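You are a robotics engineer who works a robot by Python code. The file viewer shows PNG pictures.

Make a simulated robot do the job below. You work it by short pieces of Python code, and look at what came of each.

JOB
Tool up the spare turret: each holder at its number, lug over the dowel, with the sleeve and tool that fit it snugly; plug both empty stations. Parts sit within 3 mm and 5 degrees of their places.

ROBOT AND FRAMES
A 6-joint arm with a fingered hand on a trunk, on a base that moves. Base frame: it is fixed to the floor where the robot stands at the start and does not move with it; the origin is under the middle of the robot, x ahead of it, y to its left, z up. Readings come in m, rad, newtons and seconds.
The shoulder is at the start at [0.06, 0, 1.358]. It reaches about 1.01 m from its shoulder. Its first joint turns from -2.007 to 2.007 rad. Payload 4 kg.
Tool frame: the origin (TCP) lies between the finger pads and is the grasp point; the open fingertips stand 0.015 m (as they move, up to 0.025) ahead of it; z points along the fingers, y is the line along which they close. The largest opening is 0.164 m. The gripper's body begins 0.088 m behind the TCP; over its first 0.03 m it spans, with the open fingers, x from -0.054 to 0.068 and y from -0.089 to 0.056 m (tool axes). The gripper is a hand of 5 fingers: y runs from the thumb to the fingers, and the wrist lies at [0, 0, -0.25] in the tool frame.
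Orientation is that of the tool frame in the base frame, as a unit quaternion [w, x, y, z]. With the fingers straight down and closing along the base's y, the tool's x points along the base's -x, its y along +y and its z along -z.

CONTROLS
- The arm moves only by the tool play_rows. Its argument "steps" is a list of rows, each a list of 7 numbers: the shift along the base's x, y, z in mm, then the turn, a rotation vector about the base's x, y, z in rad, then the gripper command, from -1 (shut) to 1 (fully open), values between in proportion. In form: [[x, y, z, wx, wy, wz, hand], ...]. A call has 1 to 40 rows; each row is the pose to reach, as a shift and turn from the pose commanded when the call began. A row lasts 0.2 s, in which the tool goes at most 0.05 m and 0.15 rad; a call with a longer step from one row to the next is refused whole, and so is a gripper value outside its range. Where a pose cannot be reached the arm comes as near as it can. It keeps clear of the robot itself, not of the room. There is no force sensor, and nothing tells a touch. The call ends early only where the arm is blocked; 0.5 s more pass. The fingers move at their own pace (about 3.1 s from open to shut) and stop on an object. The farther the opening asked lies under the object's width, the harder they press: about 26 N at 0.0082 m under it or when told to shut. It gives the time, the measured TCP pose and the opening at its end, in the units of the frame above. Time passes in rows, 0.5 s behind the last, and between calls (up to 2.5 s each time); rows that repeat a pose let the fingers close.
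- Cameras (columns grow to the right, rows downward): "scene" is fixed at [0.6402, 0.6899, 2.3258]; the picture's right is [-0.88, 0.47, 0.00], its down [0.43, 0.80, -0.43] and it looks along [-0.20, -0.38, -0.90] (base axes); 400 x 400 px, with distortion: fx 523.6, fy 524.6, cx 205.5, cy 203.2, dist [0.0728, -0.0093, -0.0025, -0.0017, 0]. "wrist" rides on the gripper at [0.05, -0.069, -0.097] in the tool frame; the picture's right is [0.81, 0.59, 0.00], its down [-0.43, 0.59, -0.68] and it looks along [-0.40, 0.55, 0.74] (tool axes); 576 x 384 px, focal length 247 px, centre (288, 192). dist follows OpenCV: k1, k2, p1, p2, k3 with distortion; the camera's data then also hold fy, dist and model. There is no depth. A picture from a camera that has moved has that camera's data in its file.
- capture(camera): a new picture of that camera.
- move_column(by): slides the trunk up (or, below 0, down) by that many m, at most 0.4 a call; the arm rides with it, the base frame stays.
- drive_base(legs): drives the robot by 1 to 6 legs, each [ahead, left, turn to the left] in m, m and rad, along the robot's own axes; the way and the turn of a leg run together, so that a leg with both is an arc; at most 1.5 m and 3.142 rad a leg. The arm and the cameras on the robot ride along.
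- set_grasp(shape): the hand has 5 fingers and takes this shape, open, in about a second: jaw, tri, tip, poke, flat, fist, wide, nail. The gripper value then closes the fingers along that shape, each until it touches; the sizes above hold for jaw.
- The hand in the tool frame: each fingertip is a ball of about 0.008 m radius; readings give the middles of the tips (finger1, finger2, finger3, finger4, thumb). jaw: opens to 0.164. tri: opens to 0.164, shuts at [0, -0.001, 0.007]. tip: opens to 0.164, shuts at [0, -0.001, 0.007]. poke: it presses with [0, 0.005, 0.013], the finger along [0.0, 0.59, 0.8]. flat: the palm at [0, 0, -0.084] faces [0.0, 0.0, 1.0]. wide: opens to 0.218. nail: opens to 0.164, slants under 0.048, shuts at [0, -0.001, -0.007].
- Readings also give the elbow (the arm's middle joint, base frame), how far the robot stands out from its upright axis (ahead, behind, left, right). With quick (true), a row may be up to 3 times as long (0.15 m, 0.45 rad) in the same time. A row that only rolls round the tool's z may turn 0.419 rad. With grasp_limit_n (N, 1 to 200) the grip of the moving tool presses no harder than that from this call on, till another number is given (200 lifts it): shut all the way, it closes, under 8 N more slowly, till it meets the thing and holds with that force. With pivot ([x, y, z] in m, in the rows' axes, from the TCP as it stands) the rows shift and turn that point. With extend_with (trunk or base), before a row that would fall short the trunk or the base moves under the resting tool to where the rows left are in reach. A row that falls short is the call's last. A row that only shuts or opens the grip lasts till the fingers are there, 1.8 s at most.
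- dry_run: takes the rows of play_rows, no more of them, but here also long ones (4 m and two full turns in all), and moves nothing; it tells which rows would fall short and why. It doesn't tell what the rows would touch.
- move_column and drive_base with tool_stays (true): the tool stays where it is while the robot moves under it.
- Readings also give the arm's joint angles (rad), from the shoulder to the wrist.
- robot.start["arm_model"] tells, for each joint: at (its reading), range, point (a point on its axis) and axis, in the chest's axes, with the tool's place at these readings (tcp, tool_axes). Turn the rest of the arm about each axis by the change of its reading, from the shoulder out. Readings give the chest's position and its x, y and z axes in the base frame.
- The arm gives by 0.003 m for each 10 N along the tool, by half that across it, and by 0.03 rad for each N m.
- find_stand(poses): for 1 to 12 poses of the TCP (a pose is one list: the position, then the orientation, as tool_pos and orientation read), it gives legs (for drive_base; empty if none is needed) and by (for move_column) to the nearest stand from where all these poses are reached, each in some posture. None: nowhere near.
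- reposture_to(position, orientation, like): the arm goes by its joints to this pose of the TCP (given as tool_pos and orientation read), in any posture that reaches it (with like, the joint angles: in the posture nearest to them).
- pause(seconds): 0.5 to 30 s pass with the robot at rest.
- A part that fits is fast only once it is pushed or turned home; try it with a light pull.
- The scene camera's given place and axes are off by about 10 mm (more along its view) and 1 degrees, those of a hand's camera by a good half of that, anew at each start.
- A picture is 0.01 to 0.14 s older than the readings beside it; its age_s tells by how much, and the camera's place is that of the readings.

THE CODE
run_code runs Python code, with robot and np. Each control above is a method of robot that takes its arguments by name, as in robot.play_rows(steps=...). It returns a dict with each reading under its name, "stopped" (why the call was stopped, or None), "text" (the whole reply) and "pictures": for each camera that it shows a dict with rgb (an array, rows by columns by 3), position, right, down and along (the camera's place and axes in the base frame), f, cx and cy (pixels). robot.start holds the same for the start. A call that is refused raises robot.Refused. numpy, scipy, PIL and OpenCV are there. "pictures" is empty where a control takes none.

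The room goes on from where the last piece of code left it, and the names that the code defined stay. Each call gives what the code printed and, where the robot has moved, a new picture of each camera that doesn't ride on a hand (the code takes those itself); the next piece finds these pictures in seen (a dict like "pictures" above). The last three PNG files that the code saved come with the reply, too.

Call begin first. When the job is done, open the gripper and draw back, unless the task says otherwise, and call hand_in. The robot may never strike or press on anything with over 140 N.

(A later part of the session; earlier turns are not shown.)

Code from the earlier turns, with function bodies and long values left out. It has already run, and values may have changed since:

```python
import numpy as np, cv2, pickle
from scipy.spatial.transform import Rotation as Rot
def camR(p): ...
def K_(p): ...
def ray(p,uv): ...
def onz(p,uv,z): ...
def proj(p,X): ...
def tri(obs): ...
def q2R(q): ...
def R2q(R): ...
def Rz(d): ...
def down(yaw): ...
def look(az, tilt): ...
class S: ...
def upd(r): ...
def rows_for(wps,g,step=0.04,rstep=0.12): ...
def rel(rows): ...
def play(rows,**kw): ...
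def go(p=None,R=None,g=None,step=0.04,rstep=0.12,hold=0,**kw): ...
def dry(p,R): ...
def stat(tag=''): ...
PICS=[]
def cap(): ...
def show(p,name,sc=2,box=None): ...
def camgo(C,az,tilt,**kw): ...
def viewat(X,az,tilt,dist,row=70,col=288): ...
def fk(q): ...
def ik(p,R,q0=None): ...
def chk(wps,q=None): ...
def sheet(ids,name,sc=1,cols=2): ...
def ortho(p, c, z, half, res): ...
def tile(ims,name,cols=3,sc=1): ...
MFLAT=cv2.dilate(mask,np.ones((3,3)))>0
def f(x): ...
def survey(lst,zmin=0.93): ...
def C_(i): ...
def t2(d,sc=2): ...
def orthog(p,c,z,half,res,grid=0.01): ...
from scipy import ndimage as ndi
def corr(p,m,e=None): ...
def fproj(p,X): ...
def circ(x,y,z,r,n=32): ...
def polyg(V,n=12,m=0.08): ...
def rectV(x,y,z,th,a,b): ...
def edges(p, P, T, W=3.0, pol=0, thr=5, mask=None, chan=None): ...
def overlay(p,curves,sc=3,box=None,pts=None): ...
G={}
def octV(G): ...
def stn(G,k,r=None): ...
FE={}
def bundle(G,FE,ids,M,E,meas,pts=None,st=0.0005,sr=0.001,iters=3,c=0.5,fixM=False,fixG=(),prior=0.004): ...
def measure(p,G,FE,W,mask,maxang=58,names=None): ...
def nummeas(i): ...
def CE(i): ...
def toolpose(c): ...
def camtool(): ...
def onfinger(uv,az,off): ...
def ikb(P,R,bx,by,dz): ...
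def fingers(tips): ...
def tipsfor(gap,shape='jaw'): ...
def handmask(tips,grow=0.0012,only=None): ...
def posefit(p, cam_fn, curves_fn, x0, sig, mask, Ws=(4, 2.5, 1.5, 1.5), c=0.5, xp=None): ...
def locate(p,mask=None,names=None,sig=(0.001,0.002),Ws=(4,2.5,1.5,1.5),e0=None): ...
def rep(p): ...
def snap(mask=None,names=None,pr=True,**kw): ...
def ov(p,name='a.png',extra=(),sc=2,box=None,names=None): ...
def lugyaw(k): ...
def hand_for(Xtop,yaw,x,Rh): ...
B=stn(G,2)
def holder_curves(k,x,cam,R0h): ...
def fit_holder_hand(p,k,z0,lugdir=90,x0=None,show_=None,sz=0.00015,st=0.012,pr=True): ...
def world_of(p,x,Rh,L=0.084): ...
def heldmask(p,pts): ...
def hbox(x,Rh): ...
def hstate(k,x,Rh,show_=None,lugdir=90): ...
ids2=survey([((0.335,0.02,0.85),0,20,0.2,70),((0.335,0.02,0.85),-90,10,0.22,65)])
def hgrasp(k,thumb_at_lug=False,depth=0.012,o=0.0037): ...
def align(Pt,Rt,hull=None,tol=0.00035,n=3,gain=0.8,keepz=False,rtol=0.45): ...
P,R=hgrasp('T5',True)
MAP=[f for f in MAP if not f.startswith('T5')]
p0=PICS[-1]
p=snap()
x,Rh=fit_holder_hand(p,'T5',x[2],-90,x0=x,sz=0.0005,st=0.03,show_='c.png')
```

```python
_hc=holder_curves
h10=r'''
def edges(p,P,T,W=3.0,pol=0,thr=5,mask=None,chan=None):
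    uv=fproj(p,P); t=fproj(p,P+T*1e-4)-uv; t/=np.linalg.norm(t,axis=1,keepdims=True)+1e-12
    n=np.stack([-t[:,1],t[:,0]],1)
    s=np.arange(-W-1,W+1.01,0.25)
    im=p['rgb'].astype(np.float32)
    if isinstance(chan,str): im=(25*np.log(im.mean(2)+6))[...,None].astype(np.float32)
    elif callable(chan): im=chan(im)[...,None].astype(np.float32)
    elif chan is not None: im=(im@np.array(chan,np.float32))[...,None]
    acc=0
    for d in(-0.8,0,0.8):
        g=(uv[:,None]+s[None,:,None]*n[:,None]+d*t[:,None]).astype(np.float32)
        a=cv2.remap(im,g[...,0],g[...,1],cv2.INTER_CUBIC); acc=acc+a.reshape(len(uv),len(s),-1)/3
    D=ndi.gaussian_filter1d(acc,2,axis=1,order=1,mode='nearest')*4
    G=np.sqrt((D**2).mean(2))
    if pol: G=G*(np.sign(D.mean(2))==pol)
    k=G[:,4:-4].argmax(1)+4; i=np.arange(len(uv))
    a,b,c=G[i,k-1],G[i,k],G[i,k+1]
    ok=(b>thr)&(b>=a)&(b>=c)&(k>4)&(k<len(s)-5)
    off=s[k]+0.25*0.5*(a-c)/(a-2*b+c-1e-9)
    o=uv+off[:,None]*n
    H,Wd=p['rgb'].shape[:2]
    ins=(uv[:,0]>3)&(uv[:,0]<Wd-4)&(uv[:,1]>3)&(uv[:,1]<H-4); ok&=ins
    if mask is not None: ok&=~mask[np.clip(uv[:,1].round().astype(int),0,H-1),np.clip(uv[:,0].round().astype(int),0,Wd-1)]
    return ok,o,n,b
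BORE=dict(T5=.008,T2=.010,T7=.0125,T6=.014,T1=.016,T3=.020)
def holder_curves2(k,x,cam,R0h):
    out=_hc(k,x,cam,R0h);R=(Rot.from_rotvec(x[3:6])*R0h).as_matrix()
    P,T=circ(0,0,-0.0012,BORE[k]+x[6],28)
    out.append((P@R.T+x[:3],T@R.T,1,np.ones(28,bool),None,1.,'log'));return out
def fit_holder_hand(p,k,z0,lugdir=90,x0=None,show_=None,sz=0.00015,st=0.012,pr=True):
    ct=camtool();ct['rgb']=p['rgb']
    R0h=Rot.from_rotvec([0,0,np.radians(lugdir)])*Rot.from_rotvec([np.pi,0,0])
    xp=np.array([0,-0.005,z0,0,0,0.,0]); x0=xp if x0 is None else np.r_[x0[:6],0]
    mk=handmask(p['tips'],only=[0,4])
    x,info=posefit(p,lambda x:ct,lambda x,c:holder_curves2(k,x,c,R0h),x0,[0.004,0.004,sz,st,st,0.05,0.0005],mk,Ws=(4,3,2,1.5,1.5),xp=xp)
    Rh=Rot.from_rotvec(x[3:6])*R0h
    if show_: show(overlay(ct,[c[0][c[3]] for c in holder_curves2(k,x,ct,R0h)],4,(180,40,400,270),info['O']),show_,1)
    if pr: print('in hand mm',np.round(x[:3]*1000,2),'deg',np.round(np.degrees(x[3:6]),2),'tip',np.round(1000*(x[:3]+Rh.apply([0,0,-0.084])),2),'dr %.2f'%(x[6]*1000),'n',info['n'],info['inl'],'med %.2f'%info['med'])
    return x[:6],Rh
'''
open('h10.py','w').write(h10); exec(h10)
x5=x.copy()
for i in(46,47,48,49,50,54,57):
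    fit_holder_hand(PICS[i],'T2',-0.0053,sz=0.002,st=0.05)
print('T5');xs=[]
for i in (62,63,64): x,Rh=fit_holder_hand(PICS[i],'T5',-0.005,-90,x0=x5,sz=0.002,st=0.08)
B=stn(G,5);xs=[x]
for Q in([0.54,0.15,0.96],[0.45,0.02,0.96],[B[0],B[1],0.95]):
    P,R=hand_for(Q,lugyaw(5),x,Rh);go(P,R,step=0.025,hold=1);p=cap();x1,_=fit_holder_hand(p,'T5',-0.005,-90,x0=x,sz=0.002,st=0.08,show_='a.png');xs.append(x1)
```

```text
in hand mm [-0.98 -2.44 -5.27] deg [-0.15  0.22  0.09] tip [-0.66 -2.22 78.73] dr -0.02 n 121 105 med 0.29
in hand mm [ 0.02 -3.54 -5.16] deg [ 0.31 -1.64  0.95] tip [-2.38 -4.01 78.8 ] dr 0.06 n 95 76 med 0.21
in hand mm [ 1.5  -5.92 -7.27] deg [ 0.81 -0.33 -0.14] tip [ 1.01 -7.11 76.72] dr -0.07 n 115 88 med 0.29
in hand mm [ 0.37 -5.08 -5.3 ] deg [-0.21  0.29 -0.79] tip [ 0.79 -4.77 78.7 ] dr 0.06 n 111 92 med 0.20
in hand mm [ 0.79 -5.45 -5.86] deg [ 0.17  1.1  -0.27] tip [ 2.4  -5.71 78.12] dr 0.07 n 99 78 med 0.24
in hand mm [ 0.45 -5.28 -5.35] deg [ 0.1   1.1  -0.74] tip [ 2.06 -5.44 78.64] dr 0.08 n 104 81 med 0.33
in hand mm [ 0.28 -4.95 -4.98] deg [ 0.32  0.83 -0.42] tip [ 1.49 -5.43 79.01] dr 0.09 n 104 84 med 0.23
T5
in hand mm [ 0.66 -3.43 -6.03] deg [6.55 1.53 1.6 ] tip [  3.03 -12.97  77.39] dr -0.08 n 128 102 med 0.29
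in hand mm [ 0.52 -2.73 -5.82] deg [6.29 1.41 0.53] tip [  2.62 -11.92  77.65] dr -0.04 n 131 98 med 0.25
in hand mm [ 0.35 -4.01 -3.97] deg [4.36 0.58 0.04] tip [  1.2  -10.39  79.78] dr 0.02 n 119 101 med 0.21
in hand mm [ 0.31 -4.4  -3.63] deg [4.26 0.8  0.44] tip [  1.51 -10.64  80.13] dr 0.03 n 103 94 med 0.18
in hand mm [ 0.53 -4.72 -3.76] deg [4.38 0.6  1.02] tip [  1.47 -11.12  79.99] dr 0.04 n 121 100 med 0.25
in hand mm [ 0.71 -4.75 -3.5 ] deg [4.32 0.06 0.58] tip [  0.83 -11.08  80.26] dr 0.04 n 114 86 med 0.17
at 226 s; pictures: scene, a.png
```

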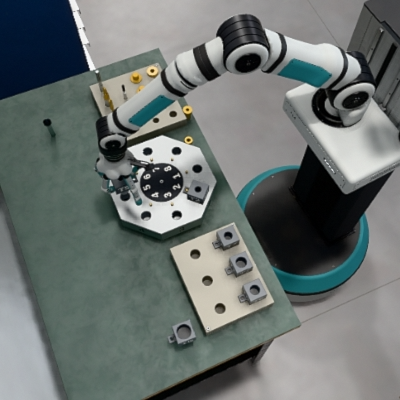

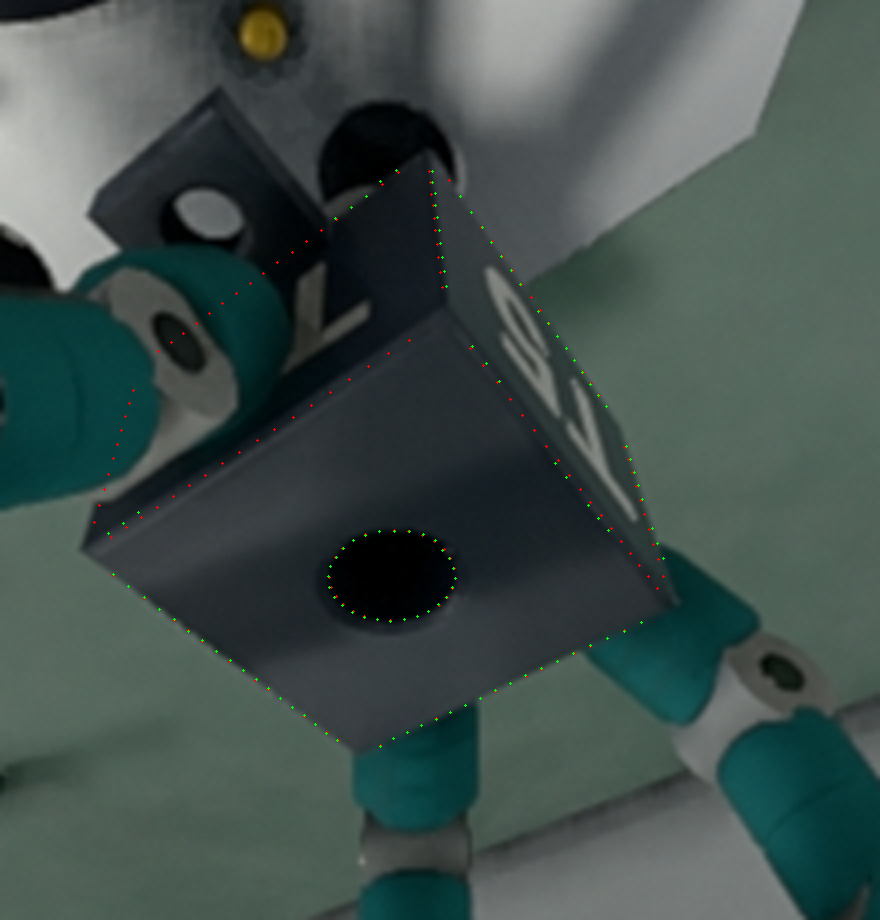

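```python
def mkRh(x,lugdir): return Rot.from_rotvec(x[3:6])*Rot.from_rotvec([0,0,np.radians(lugdir)])*Rot.from_rotvec([np.pi,0,0])
def hstate(k,x,Rh,show_=None,lugdir=90):
    p=cap();locate(p,heldmask(p,hbox(x,Rh)));rep(p);x1,Rh1=fit_holder_hand(p,k,x[2],lugdir,x0=x,sz=0.001,st=0.08,show_=show_);X,_=world_of(p,x1,Rh1);return p,X,x1
x=np.array([0.0006,-0.0048,-0.0036,*np.radians([4.3,0.3,0.6])]);Rh=mkRh(x,-90)
P,R=hand_for([B[0],B[1],0.9115],lugyaw(5),x,Rh)
go(P+[0,0,0.008],R,step=0.012);go(P,R,step=0.004,hold=1)
p=align(P,R,hbox(x,Rh));x1,Rh1=fit_holder_hand(p,'T5',x[2],-90,x0=x,sz=0.001,st=0.08);world_of(p,x1,Rh1);print(B)
go(S.cp+[0,0,-0.009],step=0.0015,hold=1);p,X,x1=hstate('T5',x,Rh,'a.png',-90)
```

```text
pic 68 inl 29 off mm [-0.76  0.7  -0.92] deg [ 0.1  -0.17 -0.21]
  pic 69 inl 30 off mm [ 0.04 -0.29 -0.46] deg [ 0.1  -0.17 -0.25]
in hand mm [ 0.77 -4.81 -3.44] deg [4.23 0.08 0.85] tip [  0.94 -11.01  80.33] dr 0.02 n 117 94 med 0.21
world top [ 0.5187 -0.0605  0.9109] tip [ 0.519  -0.0607  0.8269] tilt x,y deg [-0.23  0.12] yaw 174.84
[ 0.5186 -0.0604  0.8232]
pic 70 n 34/29 med 0.21 e [-0.8  0.9 -0.3  1.2 -1.8 -0.5] sd [0.3 0.3 0.2 1.1 1.7 1.3] | true-cmd [-0.5  0.9 -1.3] [ 0.02 -0.3  -0.33]
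in hand mm [ 0.91 -4.96 -3.75] deg [4.16 0.56 0.62] tip [  1.76 -11.05  80.02] dr 0.05 n 114 91 med 0.25
world top [ 0.5186 -0.0597  0.902 ] tip [ 0.519  -0.0595  0.818 ] tilt x,y deg [-0.32 -0.19] yaw 175.18
at 230 s; pictures: scene, a.png
```

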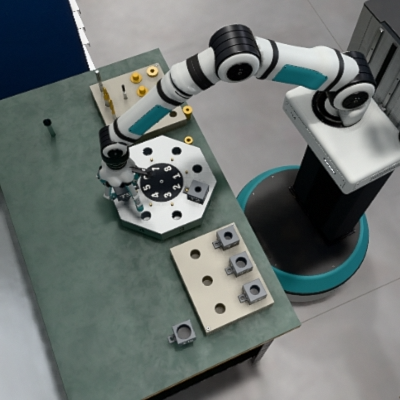

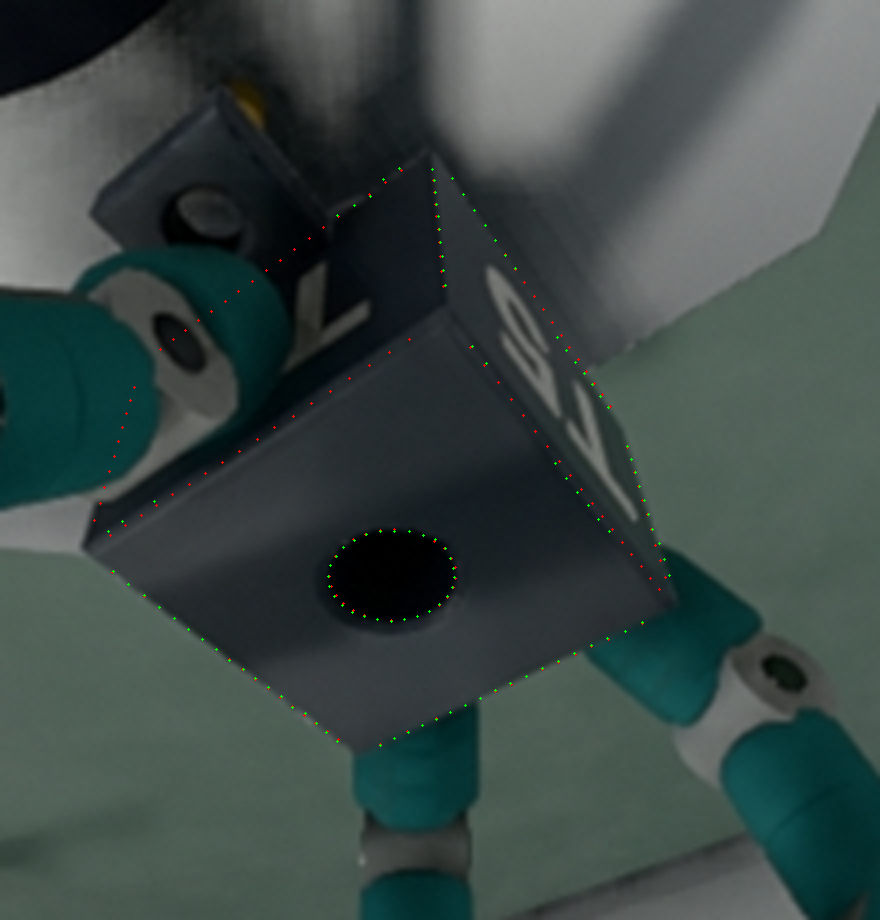

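```python
def seat_holder(k,x,Rh,X,lugdir=90):
    for zt in(0.884,0.8735,0.8645):
        go(S.cp+[0,0,zt-X[2]],step=0.002,hold=1);p,X,x1=hstate(k,x,Rh,'a.png',lugdir)
        if X[2]>max(zt,0.8657)+0.0018: print('RESIST');return False
    return True
ok=seat_holder('T5',x,Rh,X,-90)
```

```text
pic 71 n 28/24 med 0.11 e [-1.1 -0.2 -0.3  2.7 -0.6 -2.1] sd [0.3 0.3 0.2 1.2 1.6 1.3] | true-cmd [-0.6  0.1 -0.8] [ 0.2  -0.32 -0.38]
in hand mm [ 0.63 -4.7  -3.39] deg [3.77 0.71 0.66] tip [  1.7  -10.22  80.42] dr 0.03 n 112 82 med 0.25
world top [ 0.5187 -0.0609  0.8842] tip [ 0.5198 -0.0602  0.8002] tilt x,y deg [-0.75 -0.49] yaw 175.09
pic 72 n 25/25 med 0.07 e [ 0.2 -0.6  1.1  1.1 -2.7 -2.7] sd [0.2 0.2 0.2 1.3 1.5 1.1] | true-cmd [-0.5  0.1 -2. ] [ 0.07 -0.2  -0.12]
in hand mm [ 0.76 -4.79 -3.4 ] deg [3.76 0.65 0.42] tip [  1.73 -10.29  80.41] dr 0.06 n 105 76 med 0.22
world top [ 0.5187 -0.0608  0.8723] tip [ 0.5196 -0.0603  0.7883] tilt x,y deg [-0.63 -0.29] yaw 175.60
pic 73 n 26/26 med 0.14 e [-0.3 -0.1 -1.6  1.6 -1.8 -1.5] sd [0.2 0.2 0.2 1.3 1.5 1. ] | true-cmd [-0.5  0.2 -0.4] [ 0.09 -0.15 -0.11]
in hand mm [-0.42 -3.05 -1.41] deg [ 3.47 -0.94  1.38] tip [-1.73 -8.14 82.43] dr 0.11 n 115 93 med 0.22
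world top [ 0.5206 -0.0619  0.8642] tip [ 0.5217 -0.0638  0.7802] tilt x,y deg [-0.75  1.26] yaw 174.60
at 235 s; pictures: scene, a.png
```

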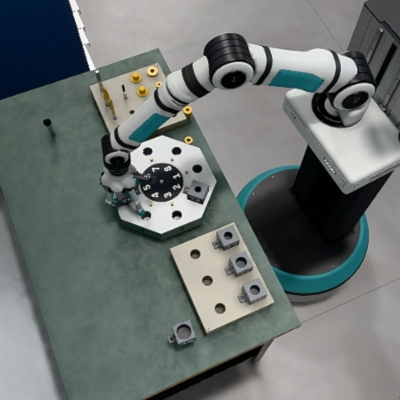

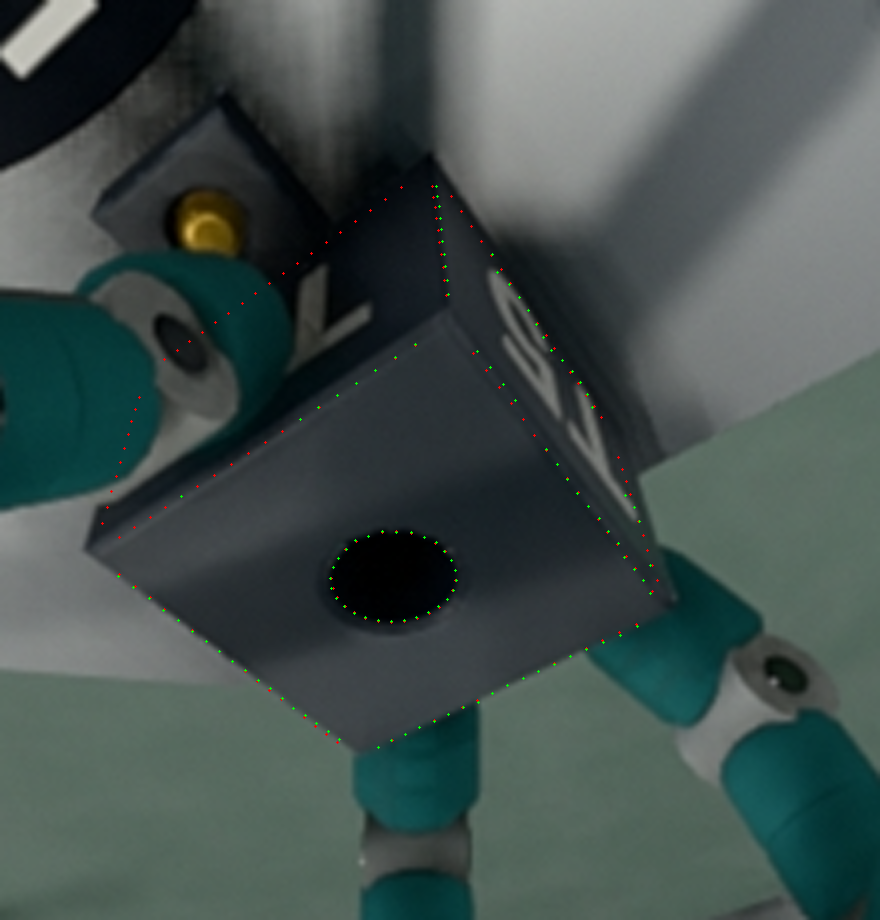

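```python
def release_holder(k,n):
    global MAP
    go(S.cp+[0,0,-0.0012],hold=1);p=cap();locate(p,heldmask(p,hbox(x,Rh)));rep(p);print('top z',(p['tp']+p['tR'].apply(x[:3]))[2])
    go(S.cp+[0,0,0.0012]);go(g=-0.08,hold=2);go(S.cp+[0,0,0.03],step=0.008);go([S.cp[0],S.cp[1],0.95],step=0.03)
    B=stn(G,n);G[k]=np.array([B[0],B[1],0.8655,np.radians(lugyaw(n)),G[k][4]]);MAP=[f for f in MAP if f!=f'b{n}']
release_holder('T5',5)
P,R=hgrasp('T3');print(P,chk([(P+[0,0,0.1],R),(P,R)]))
go(P+[0,0,0.12],R);upd(robot.set_grasp(shape='jaw'));go(g=-0.10,hold=1)
go(P+[0,0,0.024],R,step=0.02,hold=1);p=align(P+[0,0,0.024],R,tol=0.0006)
go(S.cp+[0,0,-0.024],step=0.005,hold=1);p=align(P,R,n=0);ov(p);stat()
x,Rh=fit_holder_hand(p,'T3',-0.005,90,sz=0.002,st=0.05,show_='b.png');world_of(p,x,Rh);print(G['T3'])
```

```text
pic 74 n 26/25 med 0.09 e [ 0.8 -0.5 -0.5  1.9 -2.3 -1.3] sd [0.2 0.2 0.2 1.3 1.5 1. ] | true-cmd [-0.4  0.   0.3] [ 0.1  -0.07 -0.07]
top z 0.8658438929826544
[0.556  0.4054 0.8286] (array([-0.42,  1.34,  0.  ,  0.85, -0.  ,  0.96,  0.55]), np.float64(0.37), np.float64(0.0))
  pic 75 inl 55 off mm [ 0.04  0.49 -0.67] deg [-0.2   0.24 -0.02]
  pic 76 inl 47 off mm [-0.97  0.46 -1.25] deg [-0.26  0.36  0.  ]
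 pos [0.5551 0.4051 0.8278] err mm [-0.9 -0.3 -0.8] rot err deg [-0.31  0.18 -0.05] gap 0.073 j [-0.417, 1.332, 0.0, 0.857, -0.002, 0.955, 0.55] t 250.2
in hand mm [-0.41 -2.56 -7.17] deg [0.52 0.63 0.13] tip [ 0.51 -3.33 76.82] dr 0.05 n 124 108 med 0.15
world top [0.5525 0.4058 0.8346] tip [0.5513 0.4065 0.7506] tilt x,y deg [ 0.8  -0.43] yaw -7.62
[ 0.5523  0.4059  0.8336 -0.1307  0.0201]
at 250 s; pictures: scene, a.png, b.png
```

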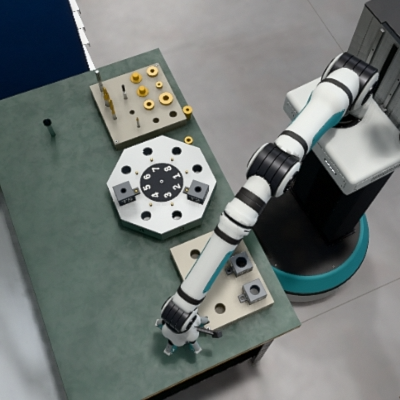

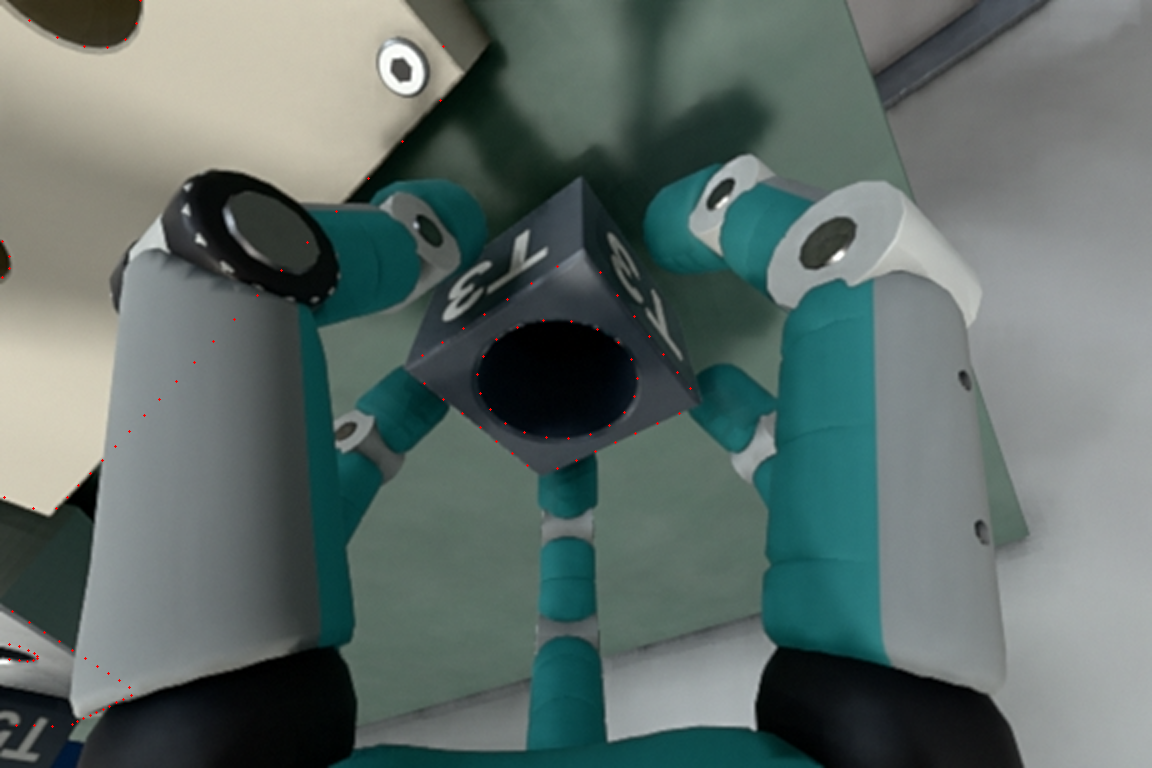

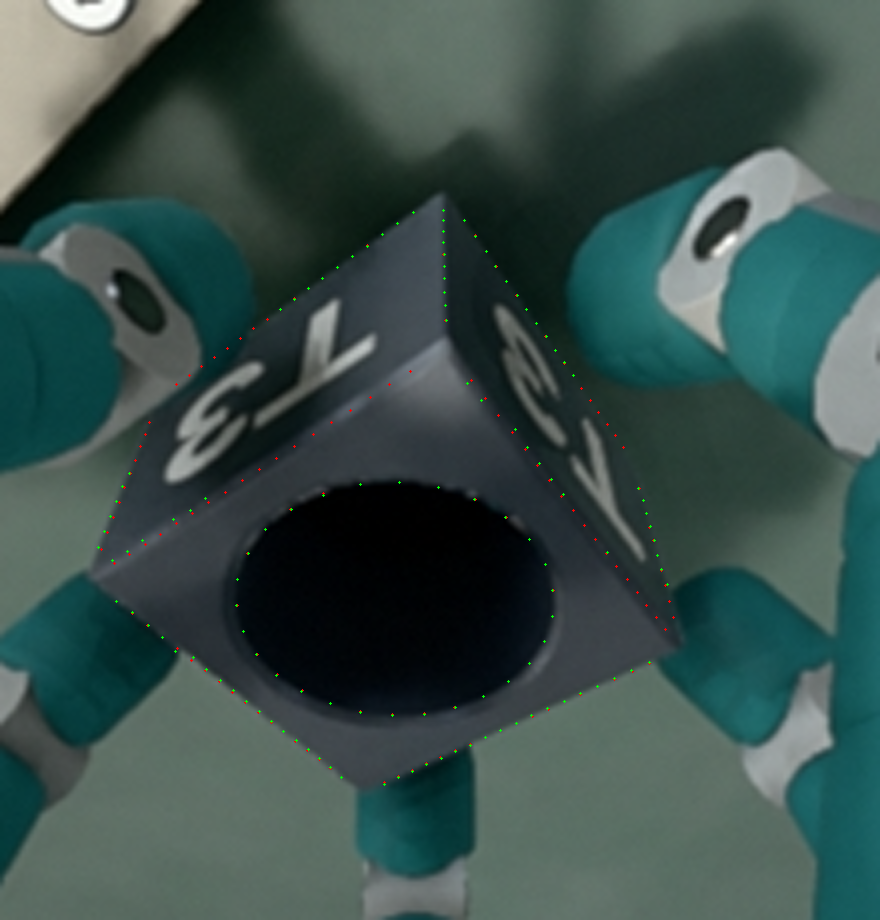

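```python
def pick_holder(k,x):
    global MAP
    MAP=[f for f in MAP if not f.startswith(k)]
    d=S.cR.apply(x[:3]-[0.0003,-0.0043,-0.0055]);go(S.cp+d,hold=1)
    p=cap();x,Rh=fit_holder_hand(p,k,-0.0055,90,sz=0.002,st=0.005);z0=x[2]
    go(g=-1,hold=2);stat();print(S.r['fingertips'])
    p=cap();x,Rh=fit_holder_hand(p,k,z0,90,x0=x,sz=0.0003,st=0.01)
    go(S.cp+[0,0,0.05],step=0.007);go([S.cp[0],S.cp[1],0.965],step=0.025,hold=1);stat()
    p=cap();x,Rh=fit_holder_hand(p,k,z0+0.0002,90,x0=x,sz=0.0003,st=0.01,show_='b.png')
    return x,z0+0.0002
def carry_holder(k,n,x,z0,via=()):
    B=stn(G,n);xs=[x];Rh=mkRh(x,90)
    for Q,yaw in list(via)+[([B[0],B[1],0.97],lugyaw(n)),([B[0],B[1],0.93],lugyaw(n))]:
        P,R=hand_for(Q,yaw,x,Rh);c=chk([(P,R)]);assert c[1]>0.03 and c[2]<1e-3,c
        go(P,R,step=0.025,rstep=0.1,hold=1);p=cap();x1,_=fit_holder_hand(p,k,z0,90,x0=x,sz=0.0003,st=0.01,show_='c.png');xs.append(x1)
    return np.mean(xs[-3:],0)
x,z0=pick_holder('T3',x)
x=carry_holder('T3',3,x,z0,via=[([0.45,0.27,0.97],-50)]);print(x[:3]*1000,np.degrees(x[3:]))
```

```text
in hand mm [ 0.27 -5.24 -5.3 ] deg [0.38 0.44 0.09] tip [ 0.91 -5.79 78.69] dr 0.05 n 121 103 med 0.17
 pos [0.5576 0.4044 0.8287] err mm [-0.  -0.1 -1.6] rot err deg [-0.31  0.18 -0.05] gap 0.0559 j [-0.415, 1.332, 0.0, 0.852, -0.002, 0.96, 0.548] t 253.1
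[[0.0324, -0.01, 0.0065], [0.0161, 0.0253, 0.004], [-0.0144, 0.0247, 0.0051], [-0.0305, -0.0095, 0.0058], [-0.0003, -0.0387, 0.006]]
in hand mm [ 0.06 -5.21 -6.28] deg [-0.05  0.46  0.18] tip [ 0.73 -5.14 77.72] dr 0.17 n 112 94 med 0.18
 pos [0.5573 0.4055 0.9648] err mm [-0.3  1.  -0.2] rot err deg [-0.32  0.02 -0.05] gap 0.0567 j [-0.415, 1.072, 0.0, 0.986, -0.002, 1.086, 0.548] t 257.4
in hand mm [ 0.05 -6.12 -5.99] deg [-0.28  0.34 -0.7 ] tip [ 0.56 -5.71 78.01] dr 0.15 n 114 85 med 0.22
in hand mm [-0.36 -6.07 -5.59] deg [-0.51  0.77 -0.04] tip [ 0.77 -5.32 78.4 ] dr 0.22 n 110 89 med 0.18
in hand mm [-0.12 -6.44 -5.76] deg [ 0.12  0.59 -0.44] tip [ 0.74 -6.63 78.24] dr 0.24 n 108 93 med 0.17
in hand mm [-0.21 -6.47 -5.64] deg [-0.05  0.63 -0.52] tip [ 0.72 -6.39 78.35] dr 0.25 n 101 85 med 0.18
[-0.2292 -6.3265 -5.663 ] [-0.1473  0.6625 -0.3322]
at 263 s; pictures: scene, b.png, c.png
```

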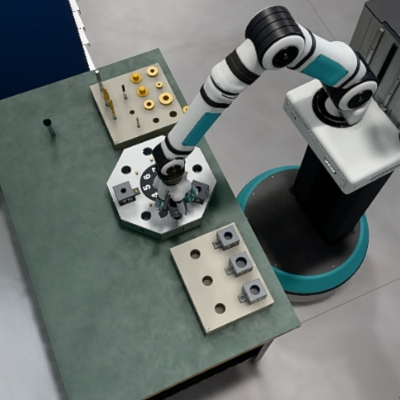

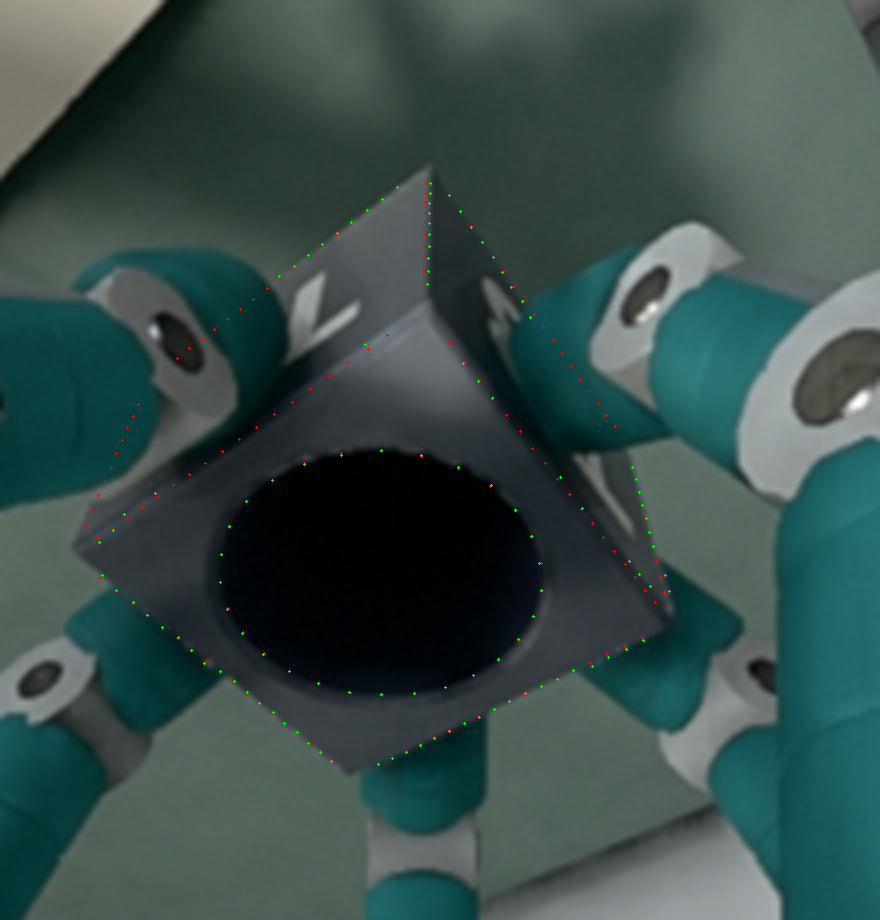

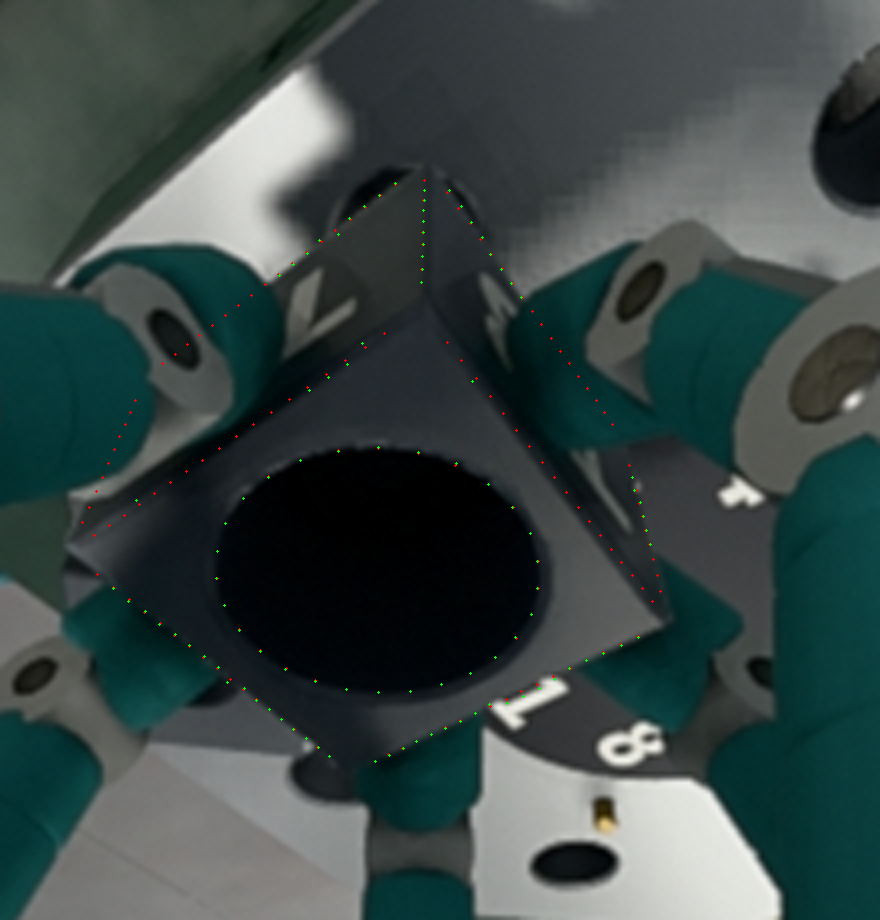

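```python
def insert_holder(k,n,x,lugdir=90):
    B=stn(G,n);Rh=mkRh(x,lugdir)
    P,R=hand_for([B[0],B[1],0.9115],lugyaw(n),x,Rh)
    go(P+[0,0,0.006],R,step=0.01);go(P,R,step=0.003,hold=1)
    p=align(P,R,hbox(x,Rh));ov(p,'b.png')
    z=0.9115+(p['tp']-P)[2]
    def st():
        p=cap();locate(p,heldmask(p,hbox(x,Rh)));X=p['tp']+p['tR'].apply(x[:3])
        x1,_=fit_holder_hand(p,k,x[2],lugdir,x0=x,sz=0.0003,st=0.02,show_='a.png',pr=False)
        print(f"   pic {p['id']} top-B mm",np.round((X-B)*1000,1),'true-cmd',np.round((p['tp']-p['cp'])*1000,1),'slip',np.round((x1-x)[:3]*1000,1),np.round(np.degrees((x1-x)[3:]),1));return X
    for zt in(0.9020,0.884,0.8735,0.8650):
        go(S.cp+[0,0,zt-z],step=0.0015 if zt>0.9 else 0.002,hold=1);z=st()[2]
        if z>max(zt,0.8657)+0.0017: print('RESIST');return False
    return True
x=np.array([-0.0002,-0.00645,-0.0057,*np.radians([-0.2,0.2,-0.45])]);Rh=mkRh(x,90)
ok=insert_holder('T3',3,x)
```

```text
pic 83 inl 93 off mm [-0.37 -0.34 -0.41] deg [ 0.01  0.05 -0.18]
  pic 84 inl 99 off mm [-0.39 -0.37 -0.04] deg [ 0.03  0.01 -0.18]
  pic 85 inl 98 off mm [0.35 0.57 0.07] deg [ 0.31 -0.13  0.34]
  pic 86 inl 98 off mm [-0.21 -0.5  -0.21] deg [-0.18  0.2   0.01]
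   pic 87 top-B mm [ 0.2 -0.4 79. ] true-cmd [-0.1 -0.5 -0.3] slip [ 0.1 -0.6 -0.3] [0.1 0.5 0.3]
   pic 88 top-B mm [-0.5  0.1 60.3] true-cmd [-0.8 -0.1 -0.7] slip [ 0.2 -0.6 -0.3] [-0.   0.3  0.4]
   pic 89 top-B mm [ 0.2 -0.  50. ] true-cmd [-0.1 -0.2 -1. ] slip [ 0.  -0.4 -0.1] [0.1 0.4 0.2]
   pic 90 top-B mm [-0.1 -0.  43.1] true-cmd [-0.4 -0.1  0.3] slip [-0.  -0.4 -0.3] [0.2 0.5 0.4]
at 274 s; pictures: scene, b.png, a.png
```

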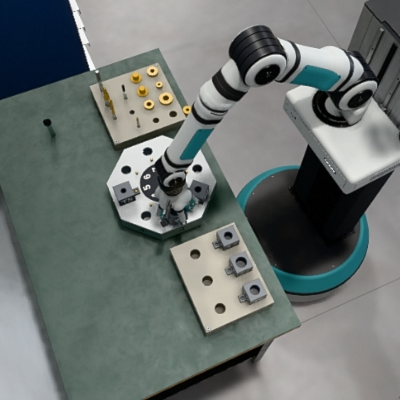

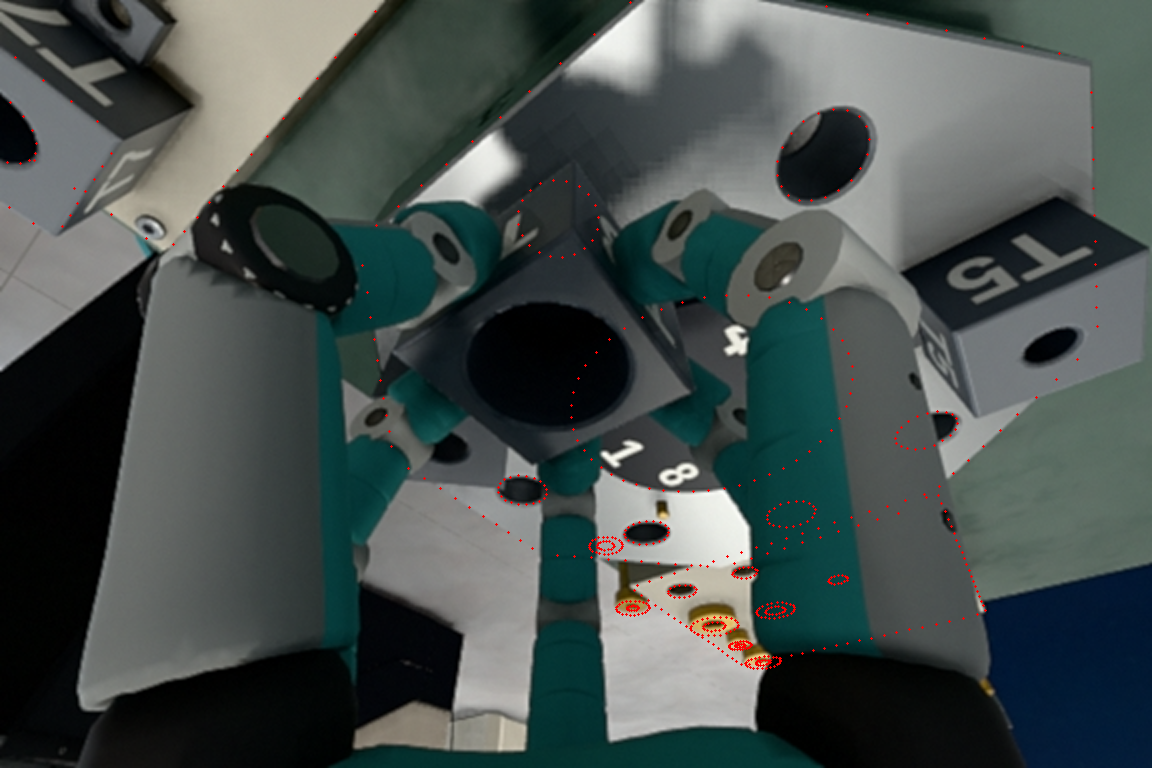

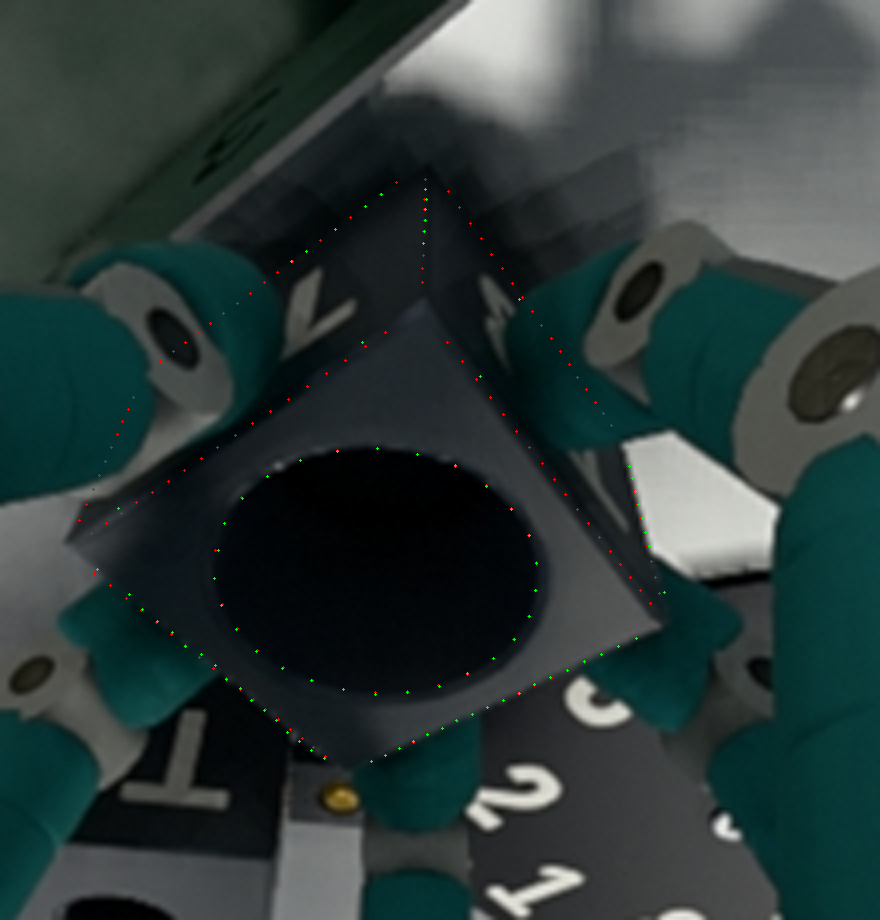

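```python
def approach_holder(k,bias=(0,0)):
    P,R=hgrasp(k);P=P+[bias[0],bias[1],0.0005];c=chk([(P+[0,0,0.12],R),(P,R)]);assert c[1]>0.03 and c[2]<1e-3,c
    go(P+[0,0,0.12],R,g=-0.13)
    go(P+[0,0,0.024],R,step=0.02,hold=1);p=align(P+[0,0,0.024],R,tol=0.0007)
    go(S.cp+[0,0,-0.024],step=0.005,hold=1);p=align(P,R,n=0);ov(p);stat()
    x,Rh=fit_holder_hand(p,k,-0.005,90,x0=np.r_[p['tR'].inv().apply(G[k][:3]-p['tp']),0,0,0],sz=0.002,st=0.05);world_of(p,x,Rh);print(G[k]);return x
release_holder('T3',3)
x=approach_holder('T7',(0,-0.0015))
```

```text
pic 91 n 48/42 med 0.10 e [-0.2  0.7 -1.4  1.6 -3.5  0.5] sd [0.3 0.2 0.2 1.1 1.2 0.7] | true-cmd [-0.4 -0.2  1.3] [ 0.1  -0.01  0.1 ]
top z 0.8661201174507
  pic 92 inl 89 off mm [-1.45  0.84 -0.78] deg [0.13 0.02 0.08]
  pic 93 inl 90 off mm [ 0.09 -0.42 -0.58] deg [0.12 0.08 0.07]
  pic 94 inl 74 off mm [-0.05 -0.1  -0.01] deg [0.12 0.08 0.  ]
 pos [0.3047 0.2141 0.8371] err mm [-0.4  0.4  1.1] rot err deg [0.19 0.09 0.2 ] gap 0.0714 j [-0.232, 0.747, 0.0, 2.15, 0.012, 0.243, 0.295] t 287.0
in hand mm [ 1.32 -3.25 -4.89] deg [ 0.38 -0.66  0.87] tip [ 0.36 -3.81 79.1 ] dr 0.05 n 107 86 med 0.16
world top [0.3007 0.2158 0.8403] tip [0.3    0.2151 0.7563] tilt x,y deg [0.51 0.5 ] yaw -5.22
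[ 0.3002  0.2162  0.8399 -0.076   0.0125]
at 287 s; pictures: scene, a.png
```

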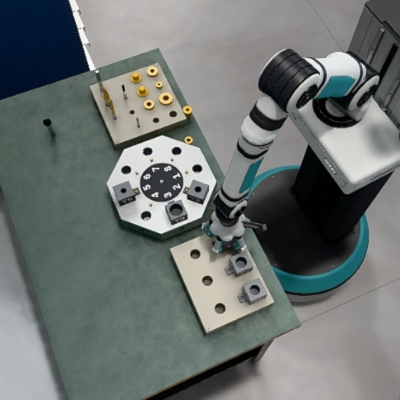

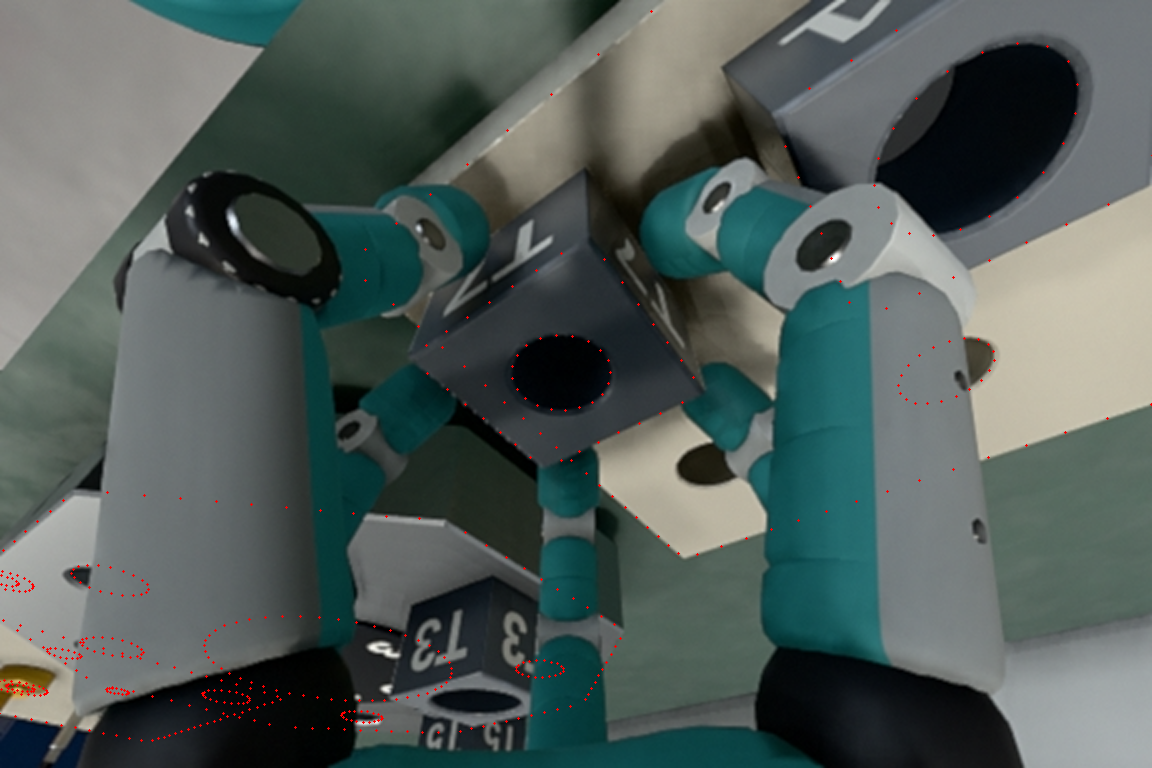

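```python
x,z0=pick_holder('T7',x)
x=carry_holder('T7',7,x,z0,via=[([0.39,-0.05,0.975],40)]);print(x[:3]*1000,np.degrees(x[3:]))
```

```text
in hand mm [ 0.52 -4.65 -6.36] deg [-0.03  0.06  0.43] tip [ 0.61 -4.6  77.64] dr 0.02 n 115 98 med 0.24
 pos [0.306  0.2151 0.8351] err mm [-0.2  0.5 -0.3] rot err deg [0.27 0.17 0.2 ] gap 0.0568 j [-0.232, 0.752, 0.0, 2.143, 0.017, 0.244, 0.29] t 289.2
[[0.0324, -0.0098, 0.0061], [0.0139, 0.0254, 0.0041], [-0.0134, 0.025, 0.0051], [-0.0309, -0.0102, 0.0057], [-0.0005, -0.038, 0.0067]]
in hand mm [ 0.03 -4.92 -6.62] deg [ 0.14 -0.33  1.07] tip [-0.45 -5.14 77.38] dr 0.06 n 97 83 med 0.11
 pos [0.3067 0.2146 0.9647] err mm [ 0.5 -0.  -0.3] rot err deg [-0.37  0.19  0.12] gap 0.0573 j [-0.236, 0.394, 0.0, 2.227, -0.009, 0.522, 0.318] t 292.8
in hand mm [ 0.29 -6.28 -6.4 ] deg [-0.35  0.04 -0.13] tip [ 0.35 -5.76 77.6 ] dr 0.06 n 114 90 med 0.25
in hand mm [ 0.51 -6.82 -6.56] deg [0.15 0.29 0.22] tip [ 0.93 -7.04 77.44] dr 0.03 n 110 86 med 0.21
in hand mm [ 0.36 -7.08 -6.38] deg [-0.11  0.61 -0.27] tip [ 1.25 -6.92 77.61] dr 0.06 n 113 81 med 0.28
in hand mm [ 0.41 -7.16 -6.41] deg [ 0.05  0.71 -0.22] tip [ 1.44 -7.23 77.58] dr 0.04 n 114 83 med 0.29
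[ 0.4236 -7.0199 -6.4519] [ 0.0284  0.5347 -0.0882]
at 299 s; pictures: scene, b.png, c.png
```

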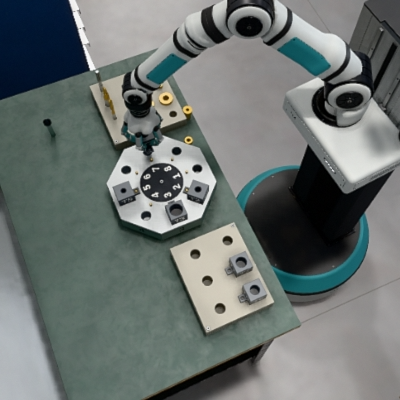

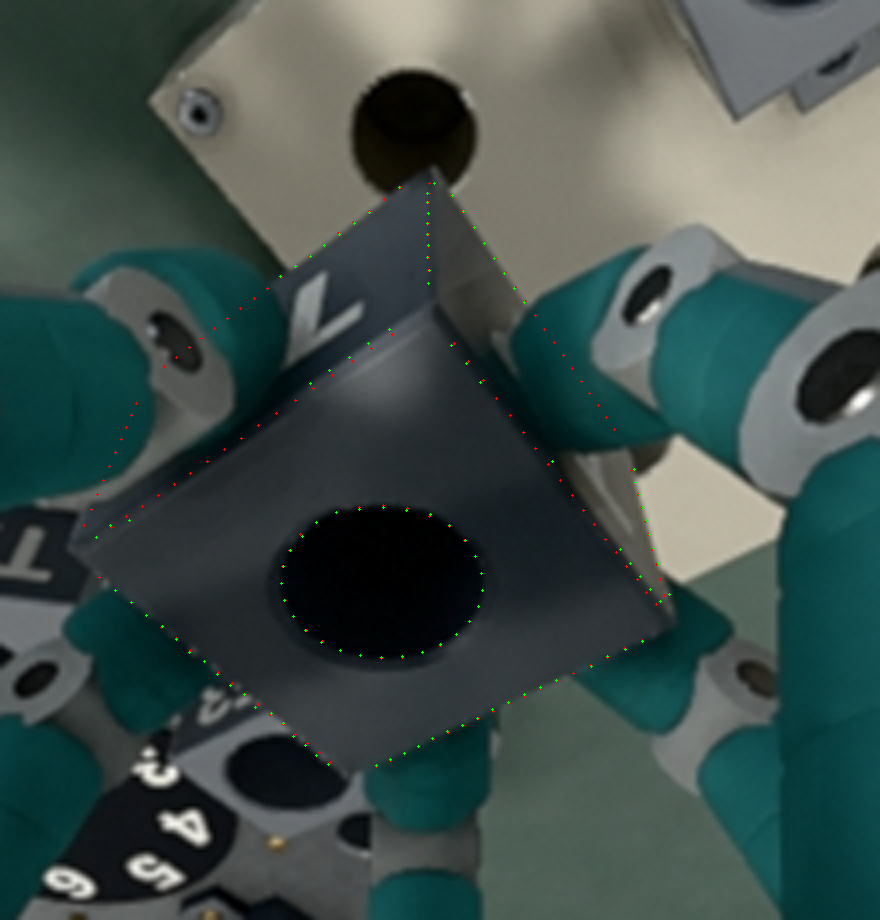

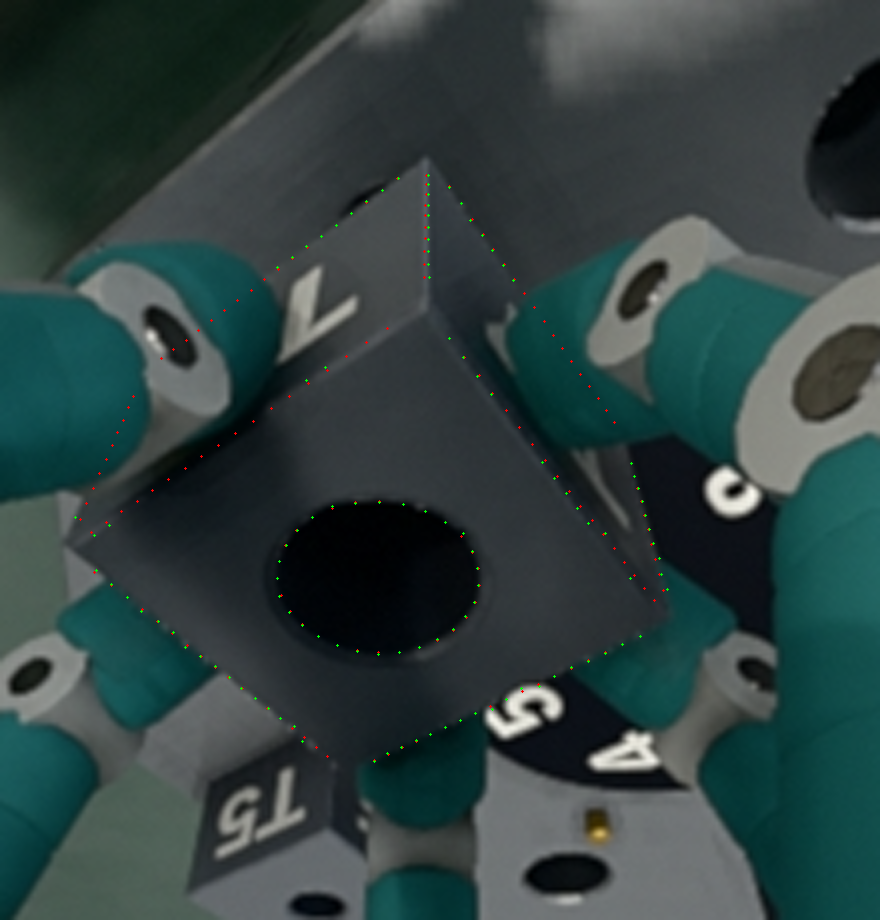

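```python
x=np.array([0.0004,-0.0073,-0.0064,*np.radians([-0.1,0.25,-0.2])]);Rh=mkRh(x,90)
ok=insert_holder('T7',7,x)
if ok:
    release_holder('T7',7)
    x=approach_holder('T6',(0,0.0015))
```

```text
pic 101 inl 78 off mm [ 0.22 -1.05 -0.98] deg [0.23 0.2  0.04]
  pic 102 inl 75 off mm [-0.22  0.03 -0.11] deg [-0.27  0.08  0.06]
   pic 103 top-B mm [ 0.2  0.2 78.4] true-cmd [ 0.4 -0.7 -1.3] slip [-0.1 -0.2 -0. ] [-0.1  0.8 -0.2]
   pic 104 top-B mm [ 0.2  0.3 60.3] true-cmd [ 0.3 -0.6 -1.9] slip [-0.1  0.   0.1] [0.5 0.3 0.8]
   pic 105 top-B mm [-0.2  0.  50.9] true-cmd [-0.1 -0.8 -1.2] slip [-0.2  0.2  0.2] [0.6 0.3 0.7]
   pic 106 top-B mm [-0.1 -0.2 43.7] true-cmd [ 0.1 -1.   0.7] slip [-0.3  0.2  0.1] [0.6 0.7 0.7]
pic 107 n 68/50 med 0.23 e [ 1.4 -0.2 -0.8 -0.9 -0.5  1.1] sd [0.2 0.1 0.1 0.9 1.2 0.6] | true-cmd [ 0.1 -1.   1.8] [0.08 0.12 0.06]
top z 0.8667857097910591
  pic 108 inl 72 off mm [-0.75 -0.02 -1.65] deg [-0.39  0.02 -0.07]
  pic 109 inl 71 off mm [-0.7   0.01 -0.12] deg [ 0.02 -0.14 -0.13]
  pic 110 inl 59 off mm [0.27 0.39 0.37] deg [-0.04 -0.2  -0.05]
 pos [0.3202 0.4014 0.8374] err mm [ 0.8 -0.2  1.2] rot err deg [-0.15  0.01 -0.09] gap 0.0706 j [-0.6, 0.853, 0.0, 1.862, 0.009, 0.422, 0.672] t 321.4
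in hand mm [-2.47 -3.13 -4.41] deg [ 0.29  0.35 -0.48] tip [-1.96 -3.57 79.59] dr 0.09 n 126 100 med 0.20
world top [0.3158 0.3998 0.8396] tip [0.3157 0.4003 0.7556] tilt x,y deg [ 0.06 -0.33] yaw -4.16
[ 0.3151  0.4004  0.8394 -0.08    0.0141]
at 321 s; pictures: scene, b.png, a.png
```

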